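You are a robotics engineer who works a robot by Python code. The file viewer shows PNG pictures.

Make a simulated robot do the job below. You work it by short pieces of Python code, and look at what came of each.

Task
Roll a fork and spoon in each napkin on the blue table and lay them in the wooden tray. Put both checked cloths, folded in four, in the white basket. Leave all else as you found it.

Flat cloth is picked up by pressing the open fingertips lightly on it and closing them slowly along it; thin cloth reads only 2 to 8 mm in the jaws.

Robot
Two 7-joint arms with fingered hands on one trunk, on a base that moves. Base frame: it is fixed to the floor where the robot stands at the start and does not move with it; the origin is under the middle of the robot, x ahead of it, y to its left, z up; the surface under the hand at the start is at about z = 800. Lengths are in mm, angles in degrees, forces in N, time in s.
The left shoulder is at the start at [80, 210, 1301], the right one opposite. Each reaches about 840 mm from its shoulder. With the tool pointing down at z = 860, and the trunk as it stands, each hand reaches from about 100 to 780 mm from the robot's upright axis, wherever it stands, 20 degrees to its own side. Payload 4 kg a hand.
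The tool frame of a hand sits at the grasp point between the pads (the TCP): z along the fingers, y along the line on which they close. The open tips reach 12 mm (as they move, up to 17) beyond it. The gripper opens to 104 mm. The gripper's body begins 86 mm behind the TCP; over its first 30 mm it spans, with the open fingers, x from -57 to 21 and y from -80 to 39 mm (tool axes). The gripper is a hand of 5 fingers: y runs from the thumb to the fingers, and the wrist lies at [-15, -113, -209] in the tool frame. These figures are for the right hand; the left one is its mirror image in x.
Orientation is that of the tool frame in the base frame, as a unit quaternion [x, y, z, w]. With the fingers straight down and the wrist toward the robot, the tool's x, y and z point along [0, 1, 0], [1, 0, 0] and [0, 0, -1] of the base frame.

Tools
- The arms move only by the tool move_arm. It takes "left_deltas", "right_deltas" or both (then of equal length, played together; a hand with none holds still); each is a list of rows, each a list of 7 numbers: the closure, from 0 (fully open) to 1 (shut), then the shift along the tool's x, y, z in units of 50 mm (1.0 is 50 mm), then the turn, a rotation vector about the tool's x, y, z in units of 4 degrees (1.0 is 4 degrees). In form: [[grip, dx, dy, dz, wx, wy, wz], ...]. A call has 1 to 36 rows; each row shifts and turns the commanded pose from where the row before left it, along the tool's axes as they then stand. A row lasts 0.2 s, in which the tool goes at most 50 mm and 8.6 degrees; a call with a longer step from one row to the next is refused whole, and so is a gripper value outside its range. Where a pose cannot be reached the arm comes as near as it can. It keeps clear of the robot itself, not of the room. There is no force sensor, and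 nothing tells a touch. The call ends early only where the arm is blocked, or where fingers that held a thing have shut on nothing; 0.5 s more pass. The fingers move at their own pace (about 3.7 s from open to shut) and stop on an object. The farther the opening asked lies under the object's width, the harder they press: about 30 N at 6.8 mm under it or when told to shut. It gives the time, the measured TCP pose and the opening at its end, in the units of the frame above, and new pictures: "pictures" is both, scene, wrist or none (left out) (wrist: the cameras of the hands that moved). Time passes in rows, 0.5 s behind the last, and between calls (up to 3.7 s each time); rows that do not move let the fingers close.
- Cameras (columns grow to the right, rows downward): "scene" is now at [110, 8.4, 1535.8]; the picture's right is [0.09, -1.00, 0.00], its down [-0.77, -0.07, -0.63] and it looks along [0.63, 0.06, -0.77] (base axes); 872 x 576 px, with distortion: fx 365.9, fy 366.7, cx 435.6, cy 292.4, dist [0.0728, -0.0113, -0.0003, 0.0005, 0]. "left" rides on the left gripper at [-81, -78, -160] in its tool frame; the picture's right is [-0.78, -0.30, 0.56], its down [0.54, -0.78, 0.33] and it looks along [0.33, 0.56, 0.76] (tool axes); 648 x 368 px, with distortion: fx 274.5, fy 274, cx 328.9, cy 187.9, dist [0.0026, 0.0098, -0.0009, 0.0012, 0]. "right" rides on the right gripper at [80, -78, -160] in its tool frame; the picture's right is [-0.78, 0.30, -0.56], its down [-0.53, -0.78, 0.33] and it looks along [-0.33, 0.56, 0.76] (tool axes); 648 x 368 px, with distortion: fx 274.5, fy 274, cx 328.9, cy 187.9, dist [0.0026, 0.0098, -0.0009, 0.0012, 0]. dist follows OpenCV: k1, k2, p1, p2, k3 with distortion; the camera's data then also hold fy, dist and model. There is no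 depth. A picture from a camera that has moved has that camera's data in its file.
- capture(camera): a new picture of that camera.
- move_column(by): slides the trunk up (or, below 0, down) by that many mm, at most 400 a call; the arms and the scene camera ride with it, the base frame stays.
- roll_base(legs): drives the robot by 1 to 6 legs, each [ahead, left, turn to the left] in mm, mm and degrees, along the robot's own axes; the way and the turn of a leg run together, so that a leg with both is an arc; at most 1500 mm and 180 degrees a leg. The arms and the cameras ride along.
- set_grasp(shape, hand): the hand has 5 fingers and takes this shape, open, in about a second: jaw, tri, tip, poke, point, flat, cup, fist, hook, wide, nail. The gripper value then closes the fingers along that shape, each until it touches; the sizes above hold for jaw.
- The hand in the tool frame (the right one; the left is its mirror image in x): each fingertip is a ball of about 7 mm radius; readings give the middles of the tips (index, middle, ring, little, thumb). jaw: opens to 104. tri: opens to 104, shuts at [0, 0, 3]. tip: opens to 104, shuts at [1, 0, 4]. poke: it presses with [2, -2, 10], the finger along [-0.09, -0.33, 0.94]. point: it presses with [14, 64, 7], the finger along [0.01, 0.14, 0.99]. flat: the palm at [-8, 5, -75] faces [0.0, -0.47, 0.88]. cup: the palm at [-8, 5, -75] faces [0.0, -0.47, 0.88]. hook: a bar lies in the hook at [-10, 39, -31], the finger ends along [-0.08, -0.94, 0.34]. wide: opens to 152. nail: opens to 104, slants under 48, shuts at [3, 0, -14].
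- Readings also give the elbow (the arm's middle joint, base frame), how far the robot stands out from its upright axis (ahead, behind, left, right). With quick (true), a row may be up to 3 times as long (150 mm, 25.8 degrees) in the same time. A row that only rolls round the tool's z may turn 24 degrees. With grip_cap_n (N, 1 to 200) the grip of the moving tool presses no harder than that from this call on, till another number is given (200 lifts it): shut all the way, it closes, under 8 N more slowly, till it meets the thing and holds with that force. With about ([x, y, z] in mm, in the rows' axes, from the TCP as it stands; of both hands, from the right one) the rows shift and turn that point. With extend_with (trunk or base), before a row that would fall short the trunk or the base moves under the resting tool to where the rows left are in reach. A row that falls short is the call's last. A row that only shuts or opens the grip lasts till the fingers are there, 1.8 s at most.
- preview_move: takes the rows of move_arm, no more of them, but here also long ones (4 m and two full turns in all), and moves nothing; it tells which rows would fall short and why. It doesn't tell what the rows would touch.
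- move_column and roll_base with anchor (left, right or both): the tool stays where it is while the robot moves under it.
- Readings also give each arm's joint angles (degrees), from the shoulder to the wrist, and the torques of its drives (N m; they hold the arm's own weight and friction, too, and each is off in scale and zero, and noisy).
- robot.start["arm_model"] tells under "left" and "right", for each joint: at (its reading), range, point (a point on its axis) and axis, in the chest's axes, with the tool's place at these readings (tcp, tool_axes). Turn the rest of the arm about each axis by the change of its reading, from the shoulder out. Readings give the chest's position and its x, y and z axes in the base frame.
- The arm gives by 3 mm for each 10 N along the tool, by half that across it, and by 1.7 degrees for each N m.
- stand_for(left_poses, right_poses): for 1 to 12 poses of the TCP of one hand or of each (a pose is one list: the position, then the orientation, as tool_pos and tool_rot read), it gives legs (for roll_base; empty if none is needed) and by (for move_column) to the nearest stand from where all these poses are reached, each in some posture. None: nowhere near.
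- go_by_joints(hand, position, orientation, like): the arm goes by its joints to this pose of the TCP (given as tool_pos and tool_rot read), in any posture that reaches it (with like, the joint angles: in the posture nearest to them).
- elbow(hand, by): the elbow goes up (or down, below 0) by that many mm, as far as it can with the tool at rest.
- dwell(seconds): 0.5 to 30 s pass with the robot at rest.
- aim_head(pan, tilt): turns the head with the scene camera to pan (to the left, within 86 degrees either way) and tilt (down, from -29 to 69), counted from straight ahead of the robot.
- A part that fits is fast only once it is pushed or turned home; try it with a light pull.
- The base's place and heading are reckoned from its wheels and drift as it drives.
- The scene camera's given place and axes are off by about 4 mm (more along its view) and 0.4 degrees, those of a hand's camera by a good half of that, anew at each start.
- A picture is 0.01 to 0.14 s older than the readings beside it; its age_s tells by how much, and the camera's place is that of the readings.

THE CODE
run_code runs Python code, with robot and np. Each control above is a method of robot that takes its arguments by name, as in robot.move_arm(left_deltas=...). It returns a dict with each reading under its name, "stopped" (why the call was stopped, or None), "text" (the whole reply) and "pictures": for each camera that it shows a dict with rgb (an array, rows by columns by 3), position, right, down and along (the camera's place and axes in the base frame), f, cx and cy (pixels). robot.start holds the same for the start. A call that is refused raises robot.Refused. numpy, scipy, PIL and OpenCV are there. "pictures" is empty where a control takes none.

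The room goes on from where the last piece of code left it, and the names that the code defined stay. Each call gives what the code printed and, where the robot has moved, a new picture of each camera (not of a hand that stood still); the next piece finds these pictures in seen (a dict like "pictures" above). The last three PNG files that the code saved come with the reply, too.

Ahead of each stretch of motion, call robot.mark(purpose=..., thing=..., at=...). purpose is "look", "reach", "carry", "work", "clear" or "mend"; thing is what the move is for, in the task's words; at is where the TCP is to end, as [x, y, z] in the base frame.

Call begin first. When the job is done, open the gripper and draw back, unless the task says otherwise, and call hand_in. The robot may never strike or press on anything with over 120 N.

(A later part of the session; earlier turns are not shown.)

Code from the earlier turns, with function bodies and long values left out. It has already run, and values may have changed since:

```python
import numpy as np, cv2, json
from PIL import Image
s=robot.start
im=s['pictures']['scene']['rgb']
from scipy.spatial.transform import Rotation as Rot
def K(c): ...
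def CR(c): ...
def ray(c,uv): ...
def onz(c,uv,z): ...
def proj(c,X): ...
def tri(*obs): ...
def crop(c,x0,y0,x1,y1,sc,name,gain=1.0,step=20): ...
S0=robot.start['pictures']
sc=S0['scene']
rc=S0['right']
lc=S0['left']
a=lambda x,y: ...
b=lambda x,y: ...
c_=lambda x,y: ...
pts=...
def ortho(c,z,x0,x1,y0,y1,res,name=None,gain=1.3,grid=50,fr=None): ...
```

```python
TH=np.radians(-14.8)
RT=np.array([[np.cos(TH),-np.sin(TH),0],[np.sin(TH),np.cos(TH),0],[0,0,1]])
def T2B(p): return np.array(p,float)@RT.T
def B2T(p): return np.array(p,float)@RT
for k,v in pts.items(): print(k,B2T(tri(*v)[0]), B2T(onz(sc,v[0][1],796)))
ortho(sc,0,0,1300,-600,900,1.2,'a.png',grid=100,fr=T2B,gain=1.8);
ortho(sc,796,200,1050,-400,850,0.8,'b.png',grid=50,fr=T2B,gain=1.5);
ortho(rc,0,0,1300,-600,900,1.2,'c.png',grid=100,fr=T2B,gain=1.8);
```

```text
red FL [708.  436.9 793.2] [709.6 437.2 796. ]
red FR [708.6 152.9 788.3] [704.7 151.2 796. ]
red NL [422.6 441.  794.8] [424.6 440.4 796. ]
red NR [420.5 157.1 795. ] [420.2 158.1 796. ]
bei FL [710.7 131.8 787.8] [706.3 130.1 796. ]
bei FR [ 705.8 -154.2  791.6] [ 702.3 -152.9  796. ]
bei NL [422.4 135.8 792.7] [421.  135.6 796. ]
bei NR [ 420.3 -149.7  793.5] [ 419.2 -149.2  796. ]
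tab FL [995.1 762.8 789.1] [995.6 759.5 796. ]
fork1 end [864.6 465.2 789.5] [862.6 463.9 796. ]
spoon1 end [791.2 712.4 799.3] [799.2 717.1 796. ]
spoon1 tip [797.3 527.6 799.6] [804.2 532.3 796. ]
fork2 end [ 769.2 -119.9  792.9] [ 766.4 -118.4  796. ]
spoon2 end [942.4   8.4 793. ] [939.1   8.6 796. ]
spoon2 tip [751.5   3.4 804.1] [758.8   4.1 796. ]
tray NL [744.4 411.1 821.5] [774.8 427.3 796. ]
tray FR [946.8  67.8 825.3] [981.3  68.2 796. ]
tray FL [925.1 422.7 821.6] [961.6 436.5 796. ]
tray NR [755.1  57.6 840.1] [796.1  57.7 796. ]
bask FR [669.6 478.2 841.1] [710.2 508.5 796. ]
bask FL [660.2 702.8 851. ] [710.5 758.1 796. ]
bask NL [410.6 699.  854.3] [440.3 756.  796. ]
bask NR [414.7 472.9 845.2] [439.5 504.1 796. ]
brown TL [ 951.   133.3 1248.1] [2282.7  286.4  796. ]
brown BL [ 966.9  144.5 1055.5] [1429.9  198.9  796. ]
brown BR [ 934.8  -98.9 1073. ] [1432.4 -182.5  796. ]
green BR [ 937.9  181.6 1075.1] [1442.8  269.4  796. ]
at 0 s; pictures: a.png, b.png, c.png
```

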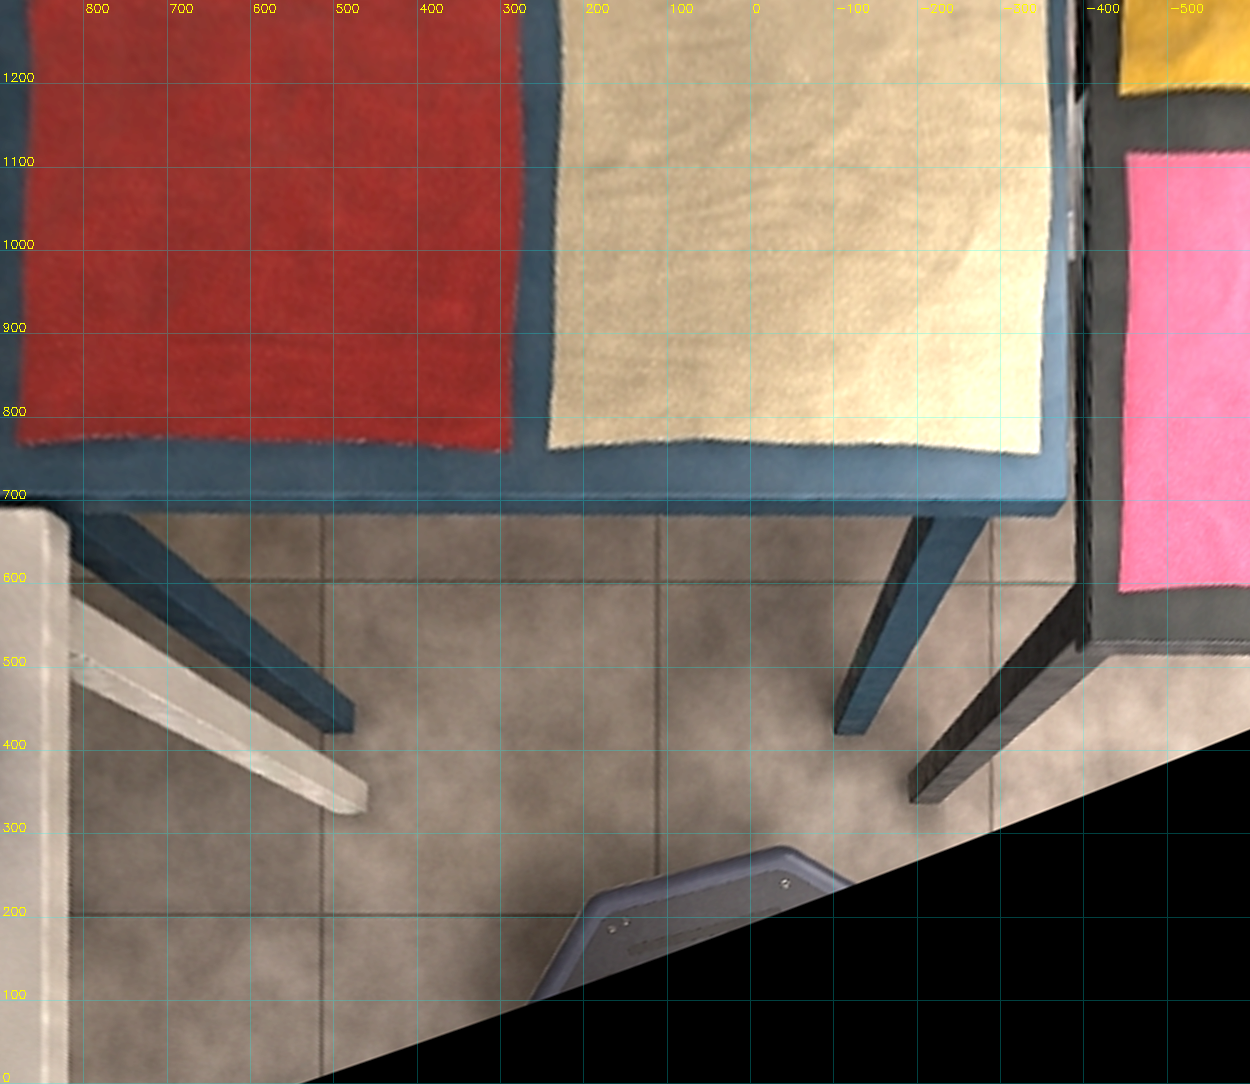

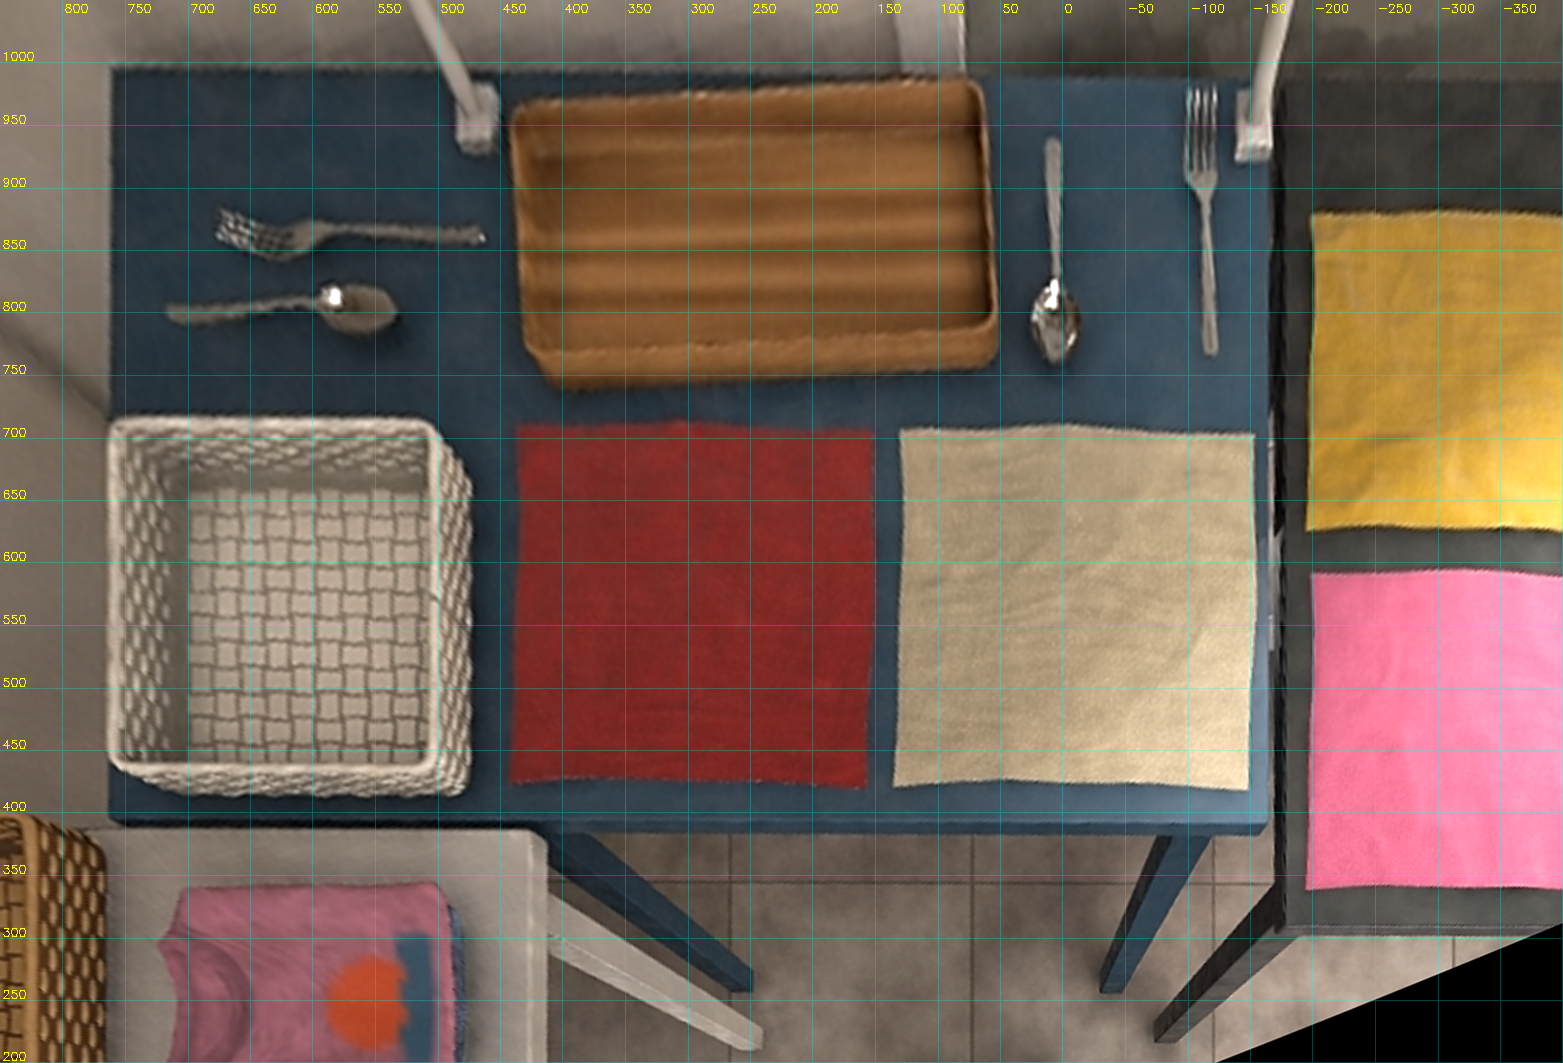

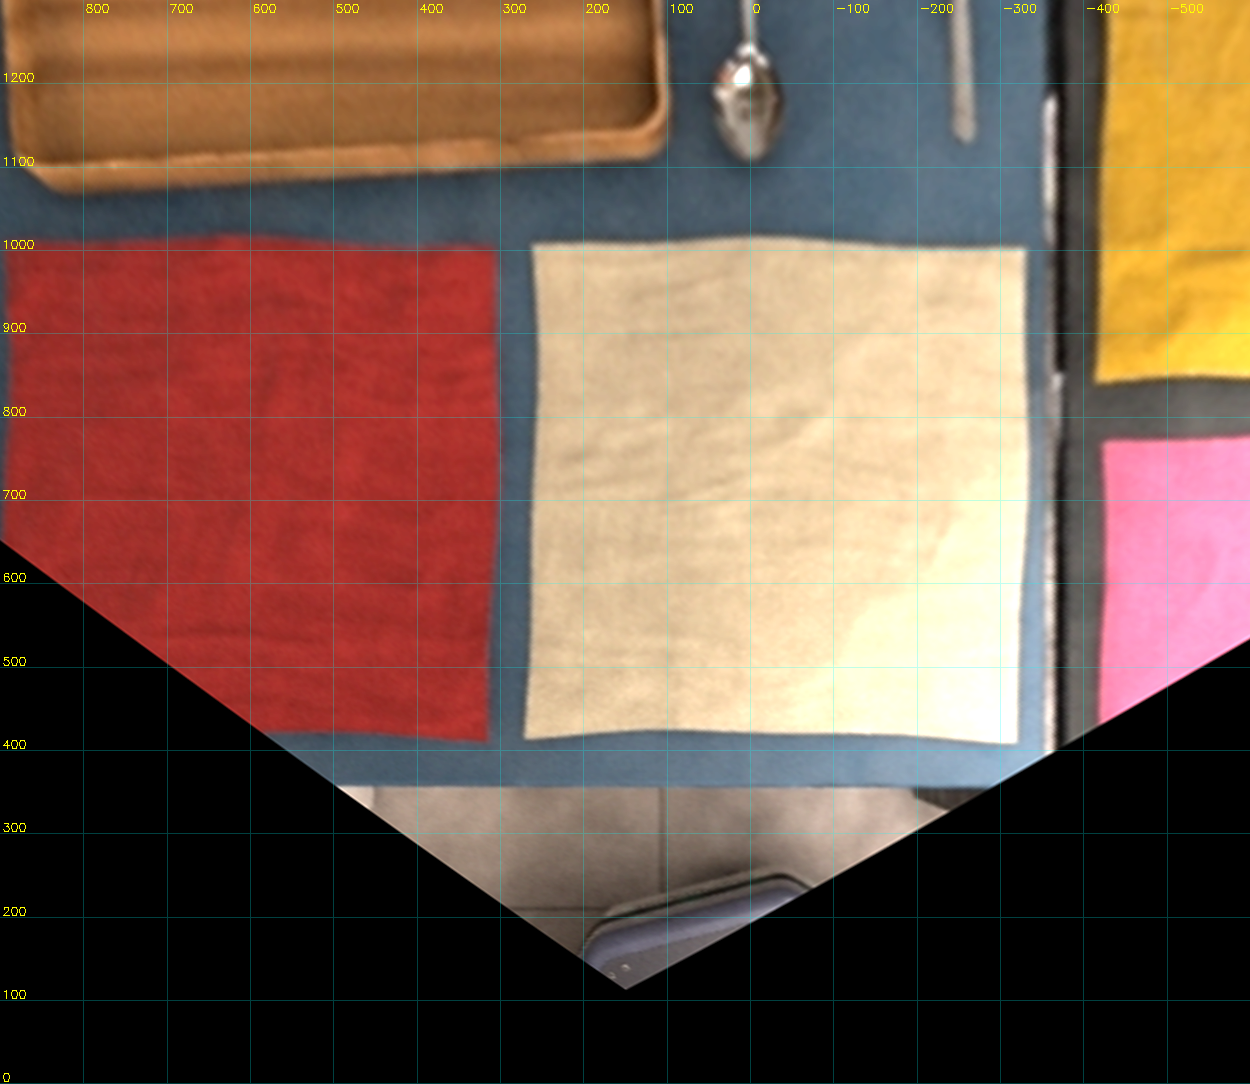

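```python
from scipy.optimize import least_squares
AM=robot.start['arm_model']
def rodr(ax,t):
    x,y,z=ax;c=np.cos(t);s=np.sin(t);C=1-c
    return np.array([[c+x*x*C,x*y*C-z*s,x*z*C+y*s],[y*x*C+z*s,c+y*y*C,y*z*C-x*s],[z*x*C-y*s,z*y*C+x*s,c+z*z*C]])
MOD={}
for h in ('left','right'):
    m=AM[h];ax=np.array(m['axis']);ax/=np.linalg.norm(ax,axis=1,keepdims=True)
    u_,_,vt=np.linalg.svd(np.array(m['tool_axes']).T)
    MOD[h]=dict(at=np.array(m['at']),ax=ax,pt=np.array(m['point']),tcp=np.array(m['tcp']),R=u_@vt,rng=np.array(m['range']))
def fk(h,q,full=False):
    m=MOD[h];R=np.eye(3);t=np.zeros(3);P=[];A=[]
    for i in range(7):
        P.append(R@m['pt'][i]+t);A.append(R@m['ax'][i])
        Ri=rodr(m['ax'][i],np.radians(q[i]-m['at'][i]))
        t=R@(m['pt'][i]-Ri@m['pt'][i])+t;R=R@Ri
    if full: return R@m['tcp']+t,R@m['R'],np.array(P),np.array(A)
    return R@m['tcp']+t,R@m['R']
def ik(h,p,R,q0,it=60,marg=3):
    q=np.array(q0,float);rng=MOD[h]['rng'];lo=rng[:,0]+marg;hi=rng[:,1]-marg
    for _ in range(it):
        pp,RR,P,A=fk(h,q,True)
        e=np.r_[p-pp,200*Rot.from_matrix(R@RR.T).as_rotvec()]
        if np.linalg.norm(e)<.5: break
        J=np.r_[np.cross(A,pp-P).T,200*A.T]
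        dq=J.T@np.linalg.solve(J@J.T+100*np.eye(6),e)
        bad=((q<=lo)&(dq<0))|((q>=hi)&(dq>0))
        if bad.any():
            J[:,bad]=0;dq=J.T@np.linalg.solve(J@J.T+100*np.eye(6),e)
        dq=np.degrees(dq);dq*=min(1,15/np.abs(dq).max())
        q=np.clip(q+dq,lo,hi)
    return q,np.linalg.norm(e)
R0=np.array([[0,1,0],[1,0,0],[0,0,-1.]]).T
def ori(yaw=0,tilt=0,lean=0):
    # table frame. tilt>0: hand leans away from the robot (fingers point back); lean>0: hand leans to the right
    return Rot.from_euler('z',yaw,degrees=True).as_matrix()@Rot.from_euler('y',tilt,degrees=True).as_matrix()@Rot.from_euler('x',lean,degrees=True).as_matrix()@R0
poses=[('left','spoon1',[800,615,808],ori(0)),('left','fork1',[860,575,808],ori(0)),('left','fork1 t-15',[860,575,808],ori(0,-15)),
('right','spoon2',[835,6,808],ori(90)),('right','fork2',[860,-112,808],ori(90)),
('left','red near',[440,400,808],ori(0,-20)),('right','red near',[440,190,808],ori(0,-20)),
('left','red t50',[560,400,808],ori(0,50)),('right','red t50',[560,190,808],ori(0,50)),
('left','bei near',[440,100,808],ori(0,-20)),('right','bei near',[440,-110,808],ori(0,-20)),
('left','bei t50',[560,100,808],ori(0,50)),('right','bei t50',[560,-110,808],ori(0,50)),
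('left','bei far',[690,100,808],ori(0,0)),('right','bei far',[690,-110,808],ori(0,0)),
('left','tray',[880,240,820],ori(0,0)),('right','tray',[880,240,820],ori(0,0)),
('left','rail g',[950,410,1260],ori(0,-20)),('right','rail g',[950,200,1260],ori(0,-20)),
('left','rail g up',[950,410,1460],ori(0,-50)),('right','rail g up',[950,200,1460],ori(0,-50)),
('left','rail b',[950,110,1260],ori(0,-20)),('right','rail b',[950,-90,1260],ori(0,-20)),
('left','basket',[540,590,830],ori(0,0))]
def chk(bu,bv,cz,hd=0,poses=poses,verb=True):
    Rb=Rot.from_euler('z',hd,degrees=True).as_matrix();out=[]
    for h,n,p,R in poses:
        pc=Rb.T@(np.array(p)-[bu,bv,cz]);Rc=Rb.T@R
        best=None
        for q0 in (MOD[h]['at'],[20,50,-20,70,60,-40,0],[10,30,0,90,0,0,0]):
            q,e=ik(h,pc,Rc,q0)
            if best is None or e<best[1]: best=(q,e)
            if e<1: break
        q,e=best;P=fk(h,q,True)[2]
        out.append(e)
        if verb: print(h,n,round(e),q.round(),'sw',round(np.linalg.norm(P[5]-P[1])),'elb',(Rb@P[3]+[bu,bv,cz]).round())
    return out
chk(150,180,1250);
```

```text
left spoon1 0 [ 44.  60. -72.  30.  72. -38. -21.] sw 568 elb [ 400.  580. 1095.]
left fork1 5 [ 24.  66. -64.   5.  82. -33. -32.] sw 598 elb [ 468.  513. 1120.]
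left fork1 t-15 0 [ 37.  57. -69.  25.  86. -19. -34.] sw 577 elb [ 415.  551. 1081.]
right spoon2 47 [   8.   67.  -39.    5.   75.  -68. -107.] sw 598 elb [ 492.  -82. 1117.]
right fork2 77 [  18.   68.  -38.    5.   73.  -68. -115.] sw 598 elb [ 482. -125. 1122.]
left red near 0 [  90.  -52.   -8.  115.   55.  -70. -109.] sw 288 elb [ 225.  140. 1082.]
right red near 0 [   8.   39. -130.  101.  -19. -106.  120.] sw 353 elb [ 421.  -73. 1024.]
left red t50 0 [ 42.  62. -99.  68.  73. -83.  30.] sw 475 elb [ 412.  583. 1113.]
right red t50 0 [  4.  57. -82.  54.  69. -85.  50.] sw 517 elb [ 477.  -66. 1086.]
left bei near 0 [  -6.   27. -106.   90.  -27. -102.  107.] sw 397 elb [371. 395. 986.]
right bei near 0 [ 51. -37.   7. 112.  65. -56. -86.] sw 301 elb [ 106.  126. 1024.]
left bei t50 0 [-11.  66. -94.  41.  88. -77.  52.] sw 548 elb [ 501.  358. 1131.]
right bei t50 0 [ 50.  53. -84.  65.  58. -93.  16.] sw 484 elb [ 367. -226. 1069.]
left bei far 0 [ -4.  61. -97.  59.  28. -62.  86.] sw 501 elb [ 493.  389. 1109.]
right bei far 0 [ 65.  40. -84.  81.  29. -51.  19.] sw 430 elb [ 289. -213. 1018.]
left tray 0 [-11.  68. -79.   5.  59. -34.  28.] sw 598 elb [ 502.  354. 1133.]
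right tray 31 [-26.  66.  31.   5. -55. -33.  39.] sw 598 elb [ 462.   98. 1113.]
left rail g 0 [ 18. 103. -72.  29.  69. -54.  13.] sw 571 elb [ 500.  499. 1311.]
right rail g 8 [-22. 103.  15.   5. -37. -53.  25.] sw 598 elb [ 500.   86. 1300.]
left rail g up 0 [ 24. 111. -67.  38.  56. -38.  25.] sw 554 elb [ 478.  521. 1352.]
right rail g up 0 [-18. 114. -69.  11.  26. -42.  42.] sw 593 elb [ 497.   37. 1365.]
left rail b 21 [-26. 102.  20.   5. -46. -51.  30.] sw 598 elb [ 490.  251. 1296.]
right rail b 0 [ 19.  98. -50.  27.  53. -58.   4.] sw 574 elb [ 506. -140. 1282.]
left basket 0 [103.  10. -62.  98.  32. -74. -40.] sw 362 elb [202. 425. 953.]
at 0 s; pictures: none, as the robot has not moved
```

```python
posesA=[('left','spoon1',[800,615,808],ori(0)),('left','fork1',[860,575,808],ori(0)),
('right','spoon2',[835,6,808],ori(0,-8)@R0.T@ori(90)),('right','fork2',[860,-112,808],ori(0,-8)@R0.T@ori(90)),
('right','fork2 0',[860,-112,808],ori(90)),
('left','red put',[610,300,812],ori(0,0)),('right','bei put',[610,-7,812],ori(0,0,-8))]
for st in [(215,135,1200),(215,135,1150),(225,125,1120)]:
    print(st);chk(*st,poses=posesA)
def quat(R): return Rot.from_matrix(R).as_quat()
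def pose7(p,R): return [float(x) for x in np.r_[T2B(p),quat(RT@R)]]
print(robot.stand_for(left_poses=[pose7(p,R) for h,n,p,R in posesA if h=='left'],right_poses=[pose7(p,R) for h,n,p,R in posesA if h=='right']))
print([x for x in dir(robot) if not x.startswith('_')])
# wall / window frame
crop(sc,480,0,872,260,4,'a.png',1.4);crop(rc,200,0,648,260,3.5,'b.png',1.4);
```

```text
(215, 135, 1200)
left spoon1 0 [ 63.  59. -74.  53.  67. -47. -17.] sw 520 elb [ 391.  580. 1042.]
left fork1 0 [ 49.  63. -73.  41.  68. -44. -14.] sw 548 elb [ 450.  557. 1059.]
right spoon2 0 [ 20.  61. -60.  35.  87. -71. -91.] sw 559 elb [ 530. -179. 1047.]
right fork2 3 [  17.   70.  -39.    5.   76.  -79. -115.] sw 598 elb [ 554. -168. 1084.]
right fork2 0 20 [  16.   71.  -40.    5.   75.  -81. -110.] sw 598 elb [ 557. -165. 1088.]
left red put 0 [  78.   43. -119.  118.    7.  -71.   56.] sw 273 elb [319. 556. 989.]
right bei put 0 [  56.   50. -117.  116.    6.  -84.   70.] sw 284 elb [ 409. -280. 1013.]
(215, 135, 1150)
left spoon1 0 [ 65.  63. -73.  58.  67. -53. -13.] sw 505 elb [ 388.  592. 1011.]
left fork1 0 [ 52.  67. -73.  48.  67. -49.  -9.] sw 533 elb [ 446.  571. 1028.]
right spoon2 0 [ 22.  64. -59.  42.  86. -75. -85.] sw 546 elb [ 532. -191. 1009.]
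right fork2 0 [  22.   72.  -53.   16.   88.  -83. -107.] sw 588 elb [ 548. -195. 1046.]
right fork2 0 12 [  16.   76.  -41.    5.   76.  -87. -107.] sw 598 elb [ 564. -168. 1061.]
left red put 0 [  69.   53. -111.  125.   17.  -77.   62.] sw 243 elb [362. 580. 978.]
right bei put 0 [  52.   55. -109.  122.   14.  -91.   70.] sw 255 elb [ 431. -284.  983.]
(225, 125, 1120)
left spoon1 0 [ 67.  66. -72.  61.  68. -57. -13.] sw 496 elb [389. 591. 991.]
left fork1 0 [ 55.  69. -73.  52.  68. -53.  -8.] sw 523 elb [ 446.  573. 1008.]
right spoon2 0 [ 24.  65. -59.  49.  85. -77. -78.] sw 529 elb [ 540. -209.  982.]
right fork2 0 [ 26.  70. -54.  29.  87. -85. -98.] sw 570 elb [ 545. -224. 1009.]
right fork2 0 0 [  16.   78.  -52.    5.   87.  -90. -104.] sw 598 elb [ 579. -180. 1048.]
left red put 0 [  70.   59. -108.  130.   23.  -80.   63.] sw 219 elb [373. 585. 970.]
right bei put 0 [  46.   59. -104.  126.   19.  -97.   74.] sw 237 elb [ 469. -288.  972.]
{'stopped': None, 'text': 'legs: [[300.0, 75.0, 0.0], [0.0, 0.0, -15.0]]\nby: -400.0', 'legs': [[300.0, 75.0, 0.0], [0.0, 0.0, -15.0]], 'by': -400.0, 'pictures': {}}
['Refused', 'start']
at 0 s; pictures: scene, a.png, b.png
```

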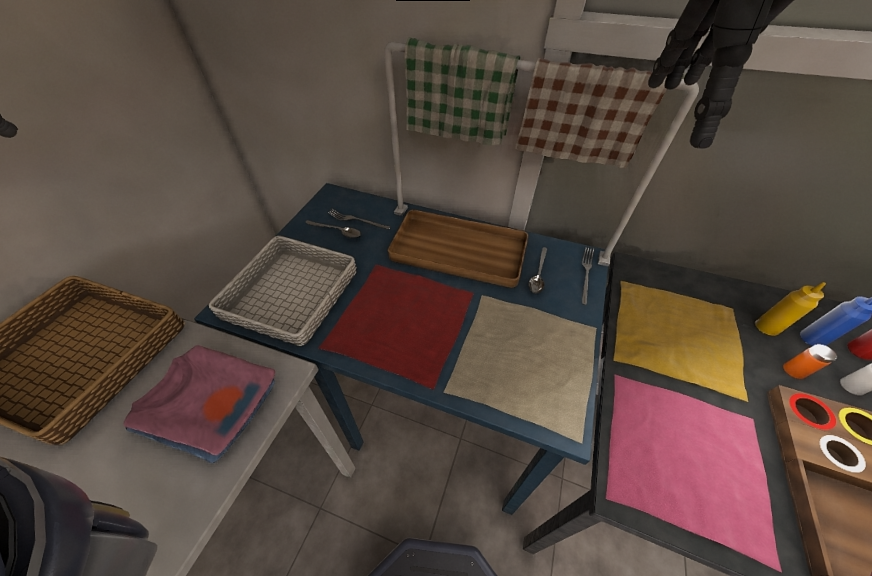

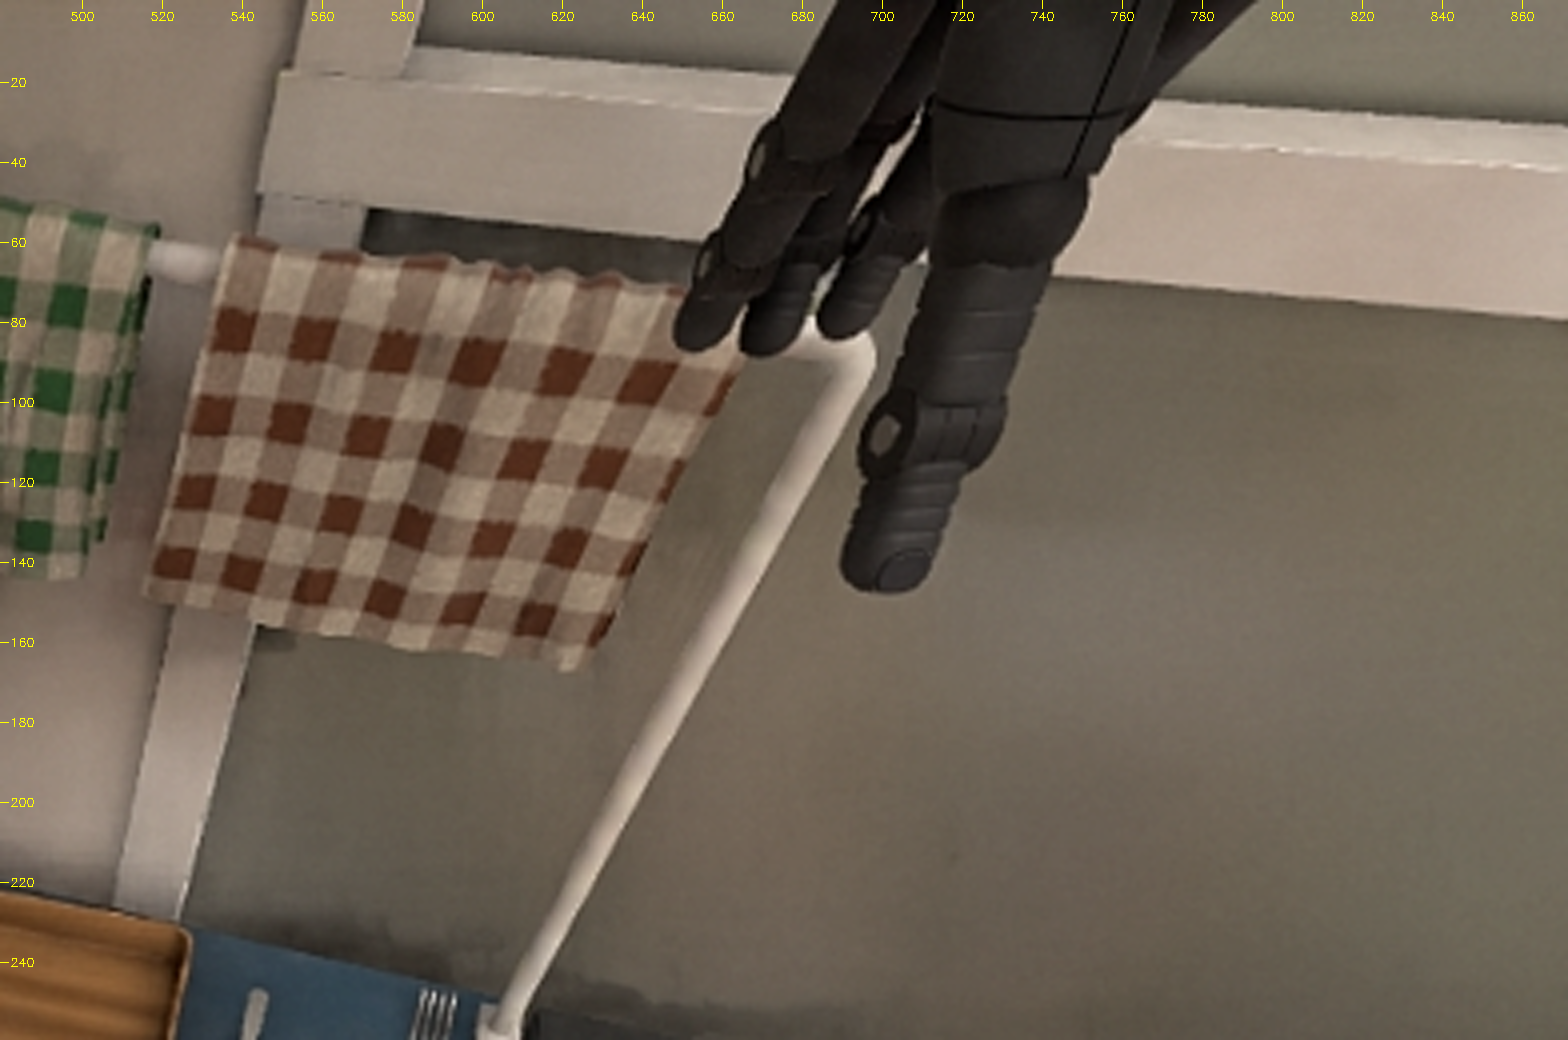

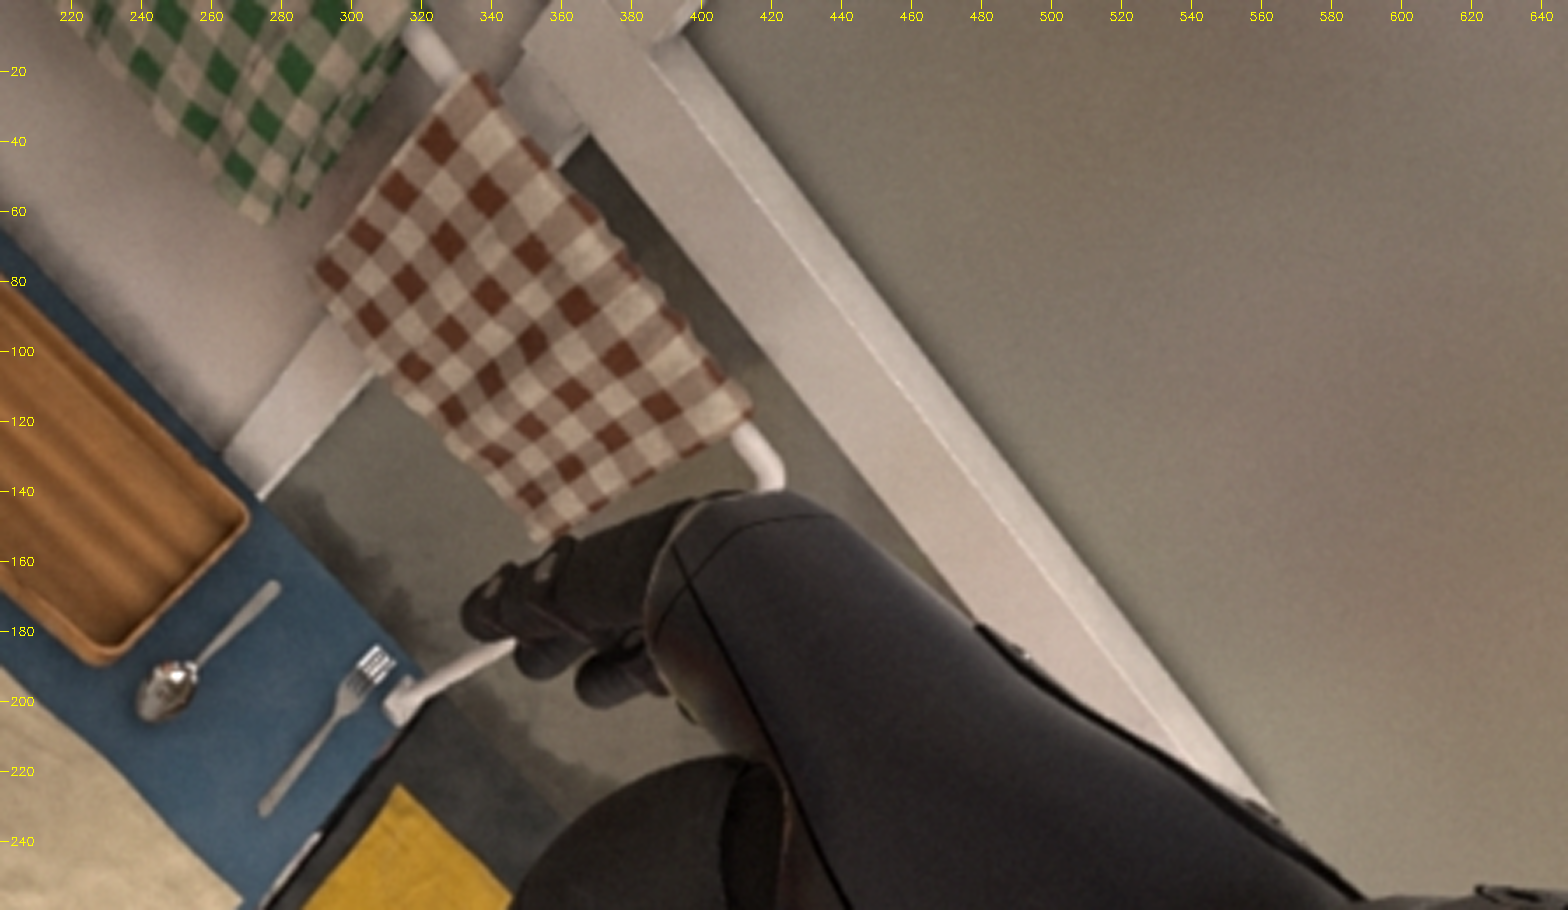

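```python
def wy(deg): return Rot.from_euler('y',deg,degrees=True).as_matrix()
def wx(deg): return Rot.from_euler('x',deg,degrees=True).as_matrix()
def wz(deg): return Rot.from_euler('z',deg,degrees=True).as_matrix()
LEGS=[(420,475),(420,-103),(322,460),(360,460),(335,-190),(370,-190),(455,-103)]
def clear(bu,bv,hd):
    ang=np.radians(hd+np.arange(8)*45);N=np.c_[np.cos(ang),np.sin(ang)]
    return [round(float((N@(np.array(l)-[bu,bv])).max()-262)) for l in LEGS]
posesA=[('left','spoon1',[800,615,808],ori(0)),('left','fork1',[860,575,808],ori(0)),
('right','spoon2',[835,6,808],wy(-6)@ori(90)),('right','fork2',[860,-112,808],wy(-6)@ori(90)),
('left','red put',[615,300,812],ori(0,0)),('right','bei put',[615,-7,812],ori(0,0,-6))]
for st in [(225,135,1180,5),(235,145,1180,6),(235,145,1200,8)]:
    print(st,clear(st[0],st[1],st[3]));chk(*st,poses=posesA)
print('sill',[ (B2T(tri((sc,p),(rc,q))[0]),tri((sc,p),(rc,q))[1]) for p,q in [((480+258/4,192/4),(200+523/3.5,45/3.5)),((480+367/4,208/4),(200+590/3.5,137/3.5))]])
```

```text
(225, 135, 1180, 5) [124, 40, 53, 74, 71, 74, 67]
left spoon1 0 [ 57.  62. -75.  54.  67. -49. -14.] sw 517 elb [ 389.  591. 1034.]
left fork1 0 [ 44.  65. -74.  42.  69. -45. -11.] sw 546 elb [ 449.  566. 1051.]
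right spoon2 0 [ 31.  59. -61.  47.  84. -75. -84.] sw 534 elb [ 540. -194. 1017.]
right fork2 0 [  32.   66.  -54.   24.   86.  -83. -104.] sw 578 elb [ 554. -204. 1049.]
left red put 0 [  64.   49. -113.  119.   13.  -74.   61.] sw 272 elb [349. 573. 989.]
right bei put 0 [  68.   50. -119.  123.    5.  -85.   69.] sw 250 elb [ 413. -286.  995.]
(235, 145, 1180, 6) [111, 38, 42, 61, 82, 85, 65]
left spoon1 0 [ 58.  61. -76.  58.  65. -49. -11.] sw 506 elb [ 387.  603. 1031.]
left fork1 0 [ 44.  65. -76.  46.  67. -45.  -7.] sw 536 elb [ 448.  580. 1049.]
right spoon2 0 [ 36.  57. -61.  52.  83. -76. -83.] sw 523 elb [ 540. -194. 1009.]
right fork2 0 [  37.   64.  -55.   30.   85.  -84. -103.] sw 569 elb [ 553. -206. 1039.]
left red put 0 [  61.   49. -114.  119.   11.  -75.   64.] sw 269 elb [365. 581. 990.]
right bei put 0 [  74.   50. -123.  126.    3.  -84.   68.] sw 237 elb [ 406. -284.  997.]
(235, 145, 1200, 8) [113, 35, 42, 65, 84, 89, 63]
left spoon1 0 [ 53.  60. -77.  53.  66. -46. -13.] sw 518 elb [ 389.  599. 1047.]
left fork1 0 [ 39.  64. -76.  41.  69. -43. -10.] sw 548 elb [ 450.  572. 1064.]
right spoon2 0 [ 39.  55. -62.  52.  82. -75. -85.] sw 523 elb [ 539. -191. 1020.]
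right fork2 0 [  39.   62.  -55.   30.   85.  -83. -105.] sw 570 elb [ 555. -203. 1051.]
left red put 0 [  60.   46. -115.  115.    9.  -72.   62.] sw 287 elb [350. 573. 997.]
right bei put 0 [  80.   49. -129.  124.   -0.  -80.   70.] sw 246 elb [ 398. -282. 1014.]
sill [(array([ 996. ,  129.2, 1255.3]), [0.8, 0.8]), (array([1006.7,   72.5, 1248.8]), [2.4, 2.4])]
at 0 s; pictures: none, as the robot has not moved
```

```python
robot.mark(purpose="reach",thing="forks and spoons on the blue table",at=[float(x) for x in T2B([800,575,1000])])
r=robot.roll_base(legs=[[246,96,-8.9]])
print(r['text'])
S1=r['pictures']
r=robot.move_column(by=-115)
print(r['text'])
```

```text
time: 2.5
left_tool_pos: [686.4, 465.3, 1344.0]
left_tool_rot: [0.762, 0.648, -0.003, -0.005]
left_opening: 103.7
left_shape: jaw
left_fingertips: [[-5.6, 58.1, 2.5], [11.5, 58.2, 4.6], [27.7, 60.1, -0.1], [43.1, 56.9, -19.4], [-0.1, -59.3, 1.8]]
left_joint angles: [93.3, 99.3, -40.7, 89.7, 99.4, -102.1, 4.6]
left_joint torques: [0.38, 10.33, 2.18, -0.33, 0.01, 0.77, -0.05]
left_elbow: [385.0, 572.0, 1334.0]
right_tool_pos: [714.7, -179.6, 1369.9]
right_tool_rot: [0.762, 0.647, -0.001, -0.001]
right_opening: 103.7
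right_shape: jaw
right_fingertips: [[6.5, 58.9, 2.8], [-10.6, 59.3, 4.2], [-27.5, 58.5, 0.2], [-43.1, 57.9, -18.4], [0.0, -58.9, 2.1]]
right_joint angles: [35.6, 104.6, -41.1, 86.4, 70.7, -115.3, 42.3]
right_joint torques: [1.09, 10.54, 4.56, 0.01, -0.28, 0.43, 0.1]
right_elbow: [497.0, -358.0, 1362.0]
trunk travel left (down, up): [-676.0, 164.0]
robot x, y, heading: [254.4, 81.3, -9.2]
stands out: [570.0, 270.0, 560.0, 470.0]
chest position: [257.9, 80.2, 1300.6]
chest axes: [[0.9868, -0.1616, -0.0034], [0.1616, 0.9869, -0.0011], [0.0036, 0.0005, 1.0]]
head pan, tilt: [5.4, 50.6]
time: 4.5
left_tool_pos: [684.3, 464.6, 1230.5]
left_tool_rot: [0.762, 0.648, -0.002, -0.003]
left_opening: 103.7
left_shape: jaw
left_fingertips: [[-5.6, 58.1, 2.5], [11.5, 58.2, 4.6], [27.7, 60.1, -0.1], [43.1, 56.9, -19.4], [-0.1, -59.3, 1.8]]
left_joint angles: [93.3, 99.1, -40.6, 90.0, 99.3, -102.0, 4.7]
left_joint torques: [0.07, 10.01, 1.81, -0.27, -0.15, 0.98, -0.05]
left_elbow: [385.0, 572.0, 1220.0]
right_tool_pos: [712.7, -179.2, 1256.3]
right_tool_rot: [0.762, 0.647, -0.001, -0.001]
right_opening: 103.7
right_shape: jaw
right_fingertips: [[6.5, 58.9, 2.8], [-10.6, 59.3, 4.2], [-27.5, 58.5, 0.2], [-43.1, 57.9, -18.4], [0.0, -58.9, 2.1]]
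right_joint angles: [35.6, 104.5, -41.1, 86.5, 70.6, -115.3, 42.4]
right_joint torques: [0.84, 9.84, 3.88, 0.2, -0.44, 0.64, 0.1]
right_elbow: [498.0, -357.0, 1248.0]
trunk travel left (down, up): [-561.0, 279.0]
robot x, y, heading: [254.4, 81.3, -9.2]
stands out: [570.0, 270.0, 560.0, 470.0]
chest position: [255.8, 80.0, 1187.0]
chest axes: [[0.9869, -0.1615, -0.0019], [0.1615, 0.9869, -0.0007], [0.002, 0.0004, 1.0]]
head pan, tilt: [5.4, 50.6]
at 4 s; pictures: scene, right, left
```

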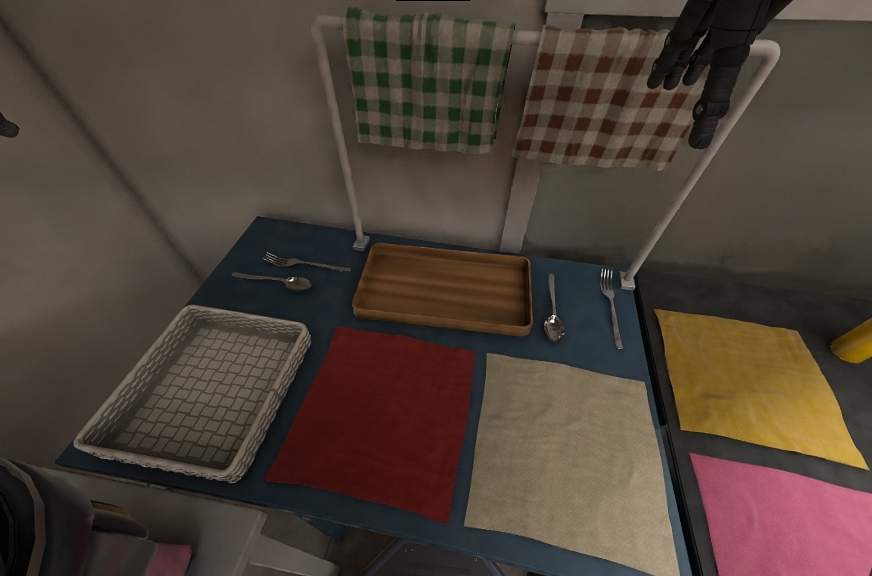

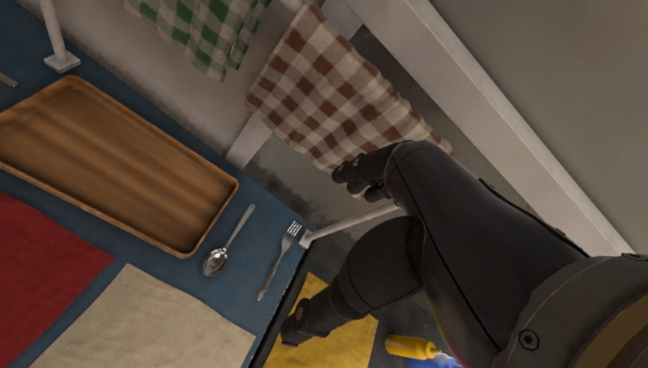

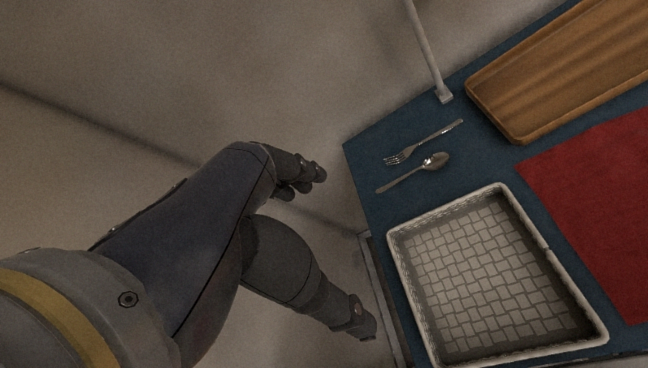

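```python
last=r
S2=dict(seen)
crop(S2['scene'],220,225,660,375,4,'a.png',1.6,step=10);
crop(S2['left'],330,80,560,230,6,'b.png',1.6,step=10);
crop(S2['right'],100,170,330,350,6,'c.png',1.6,step=10);
```

```text
at 4 s; pictures: a.png, b.png, c.png
```

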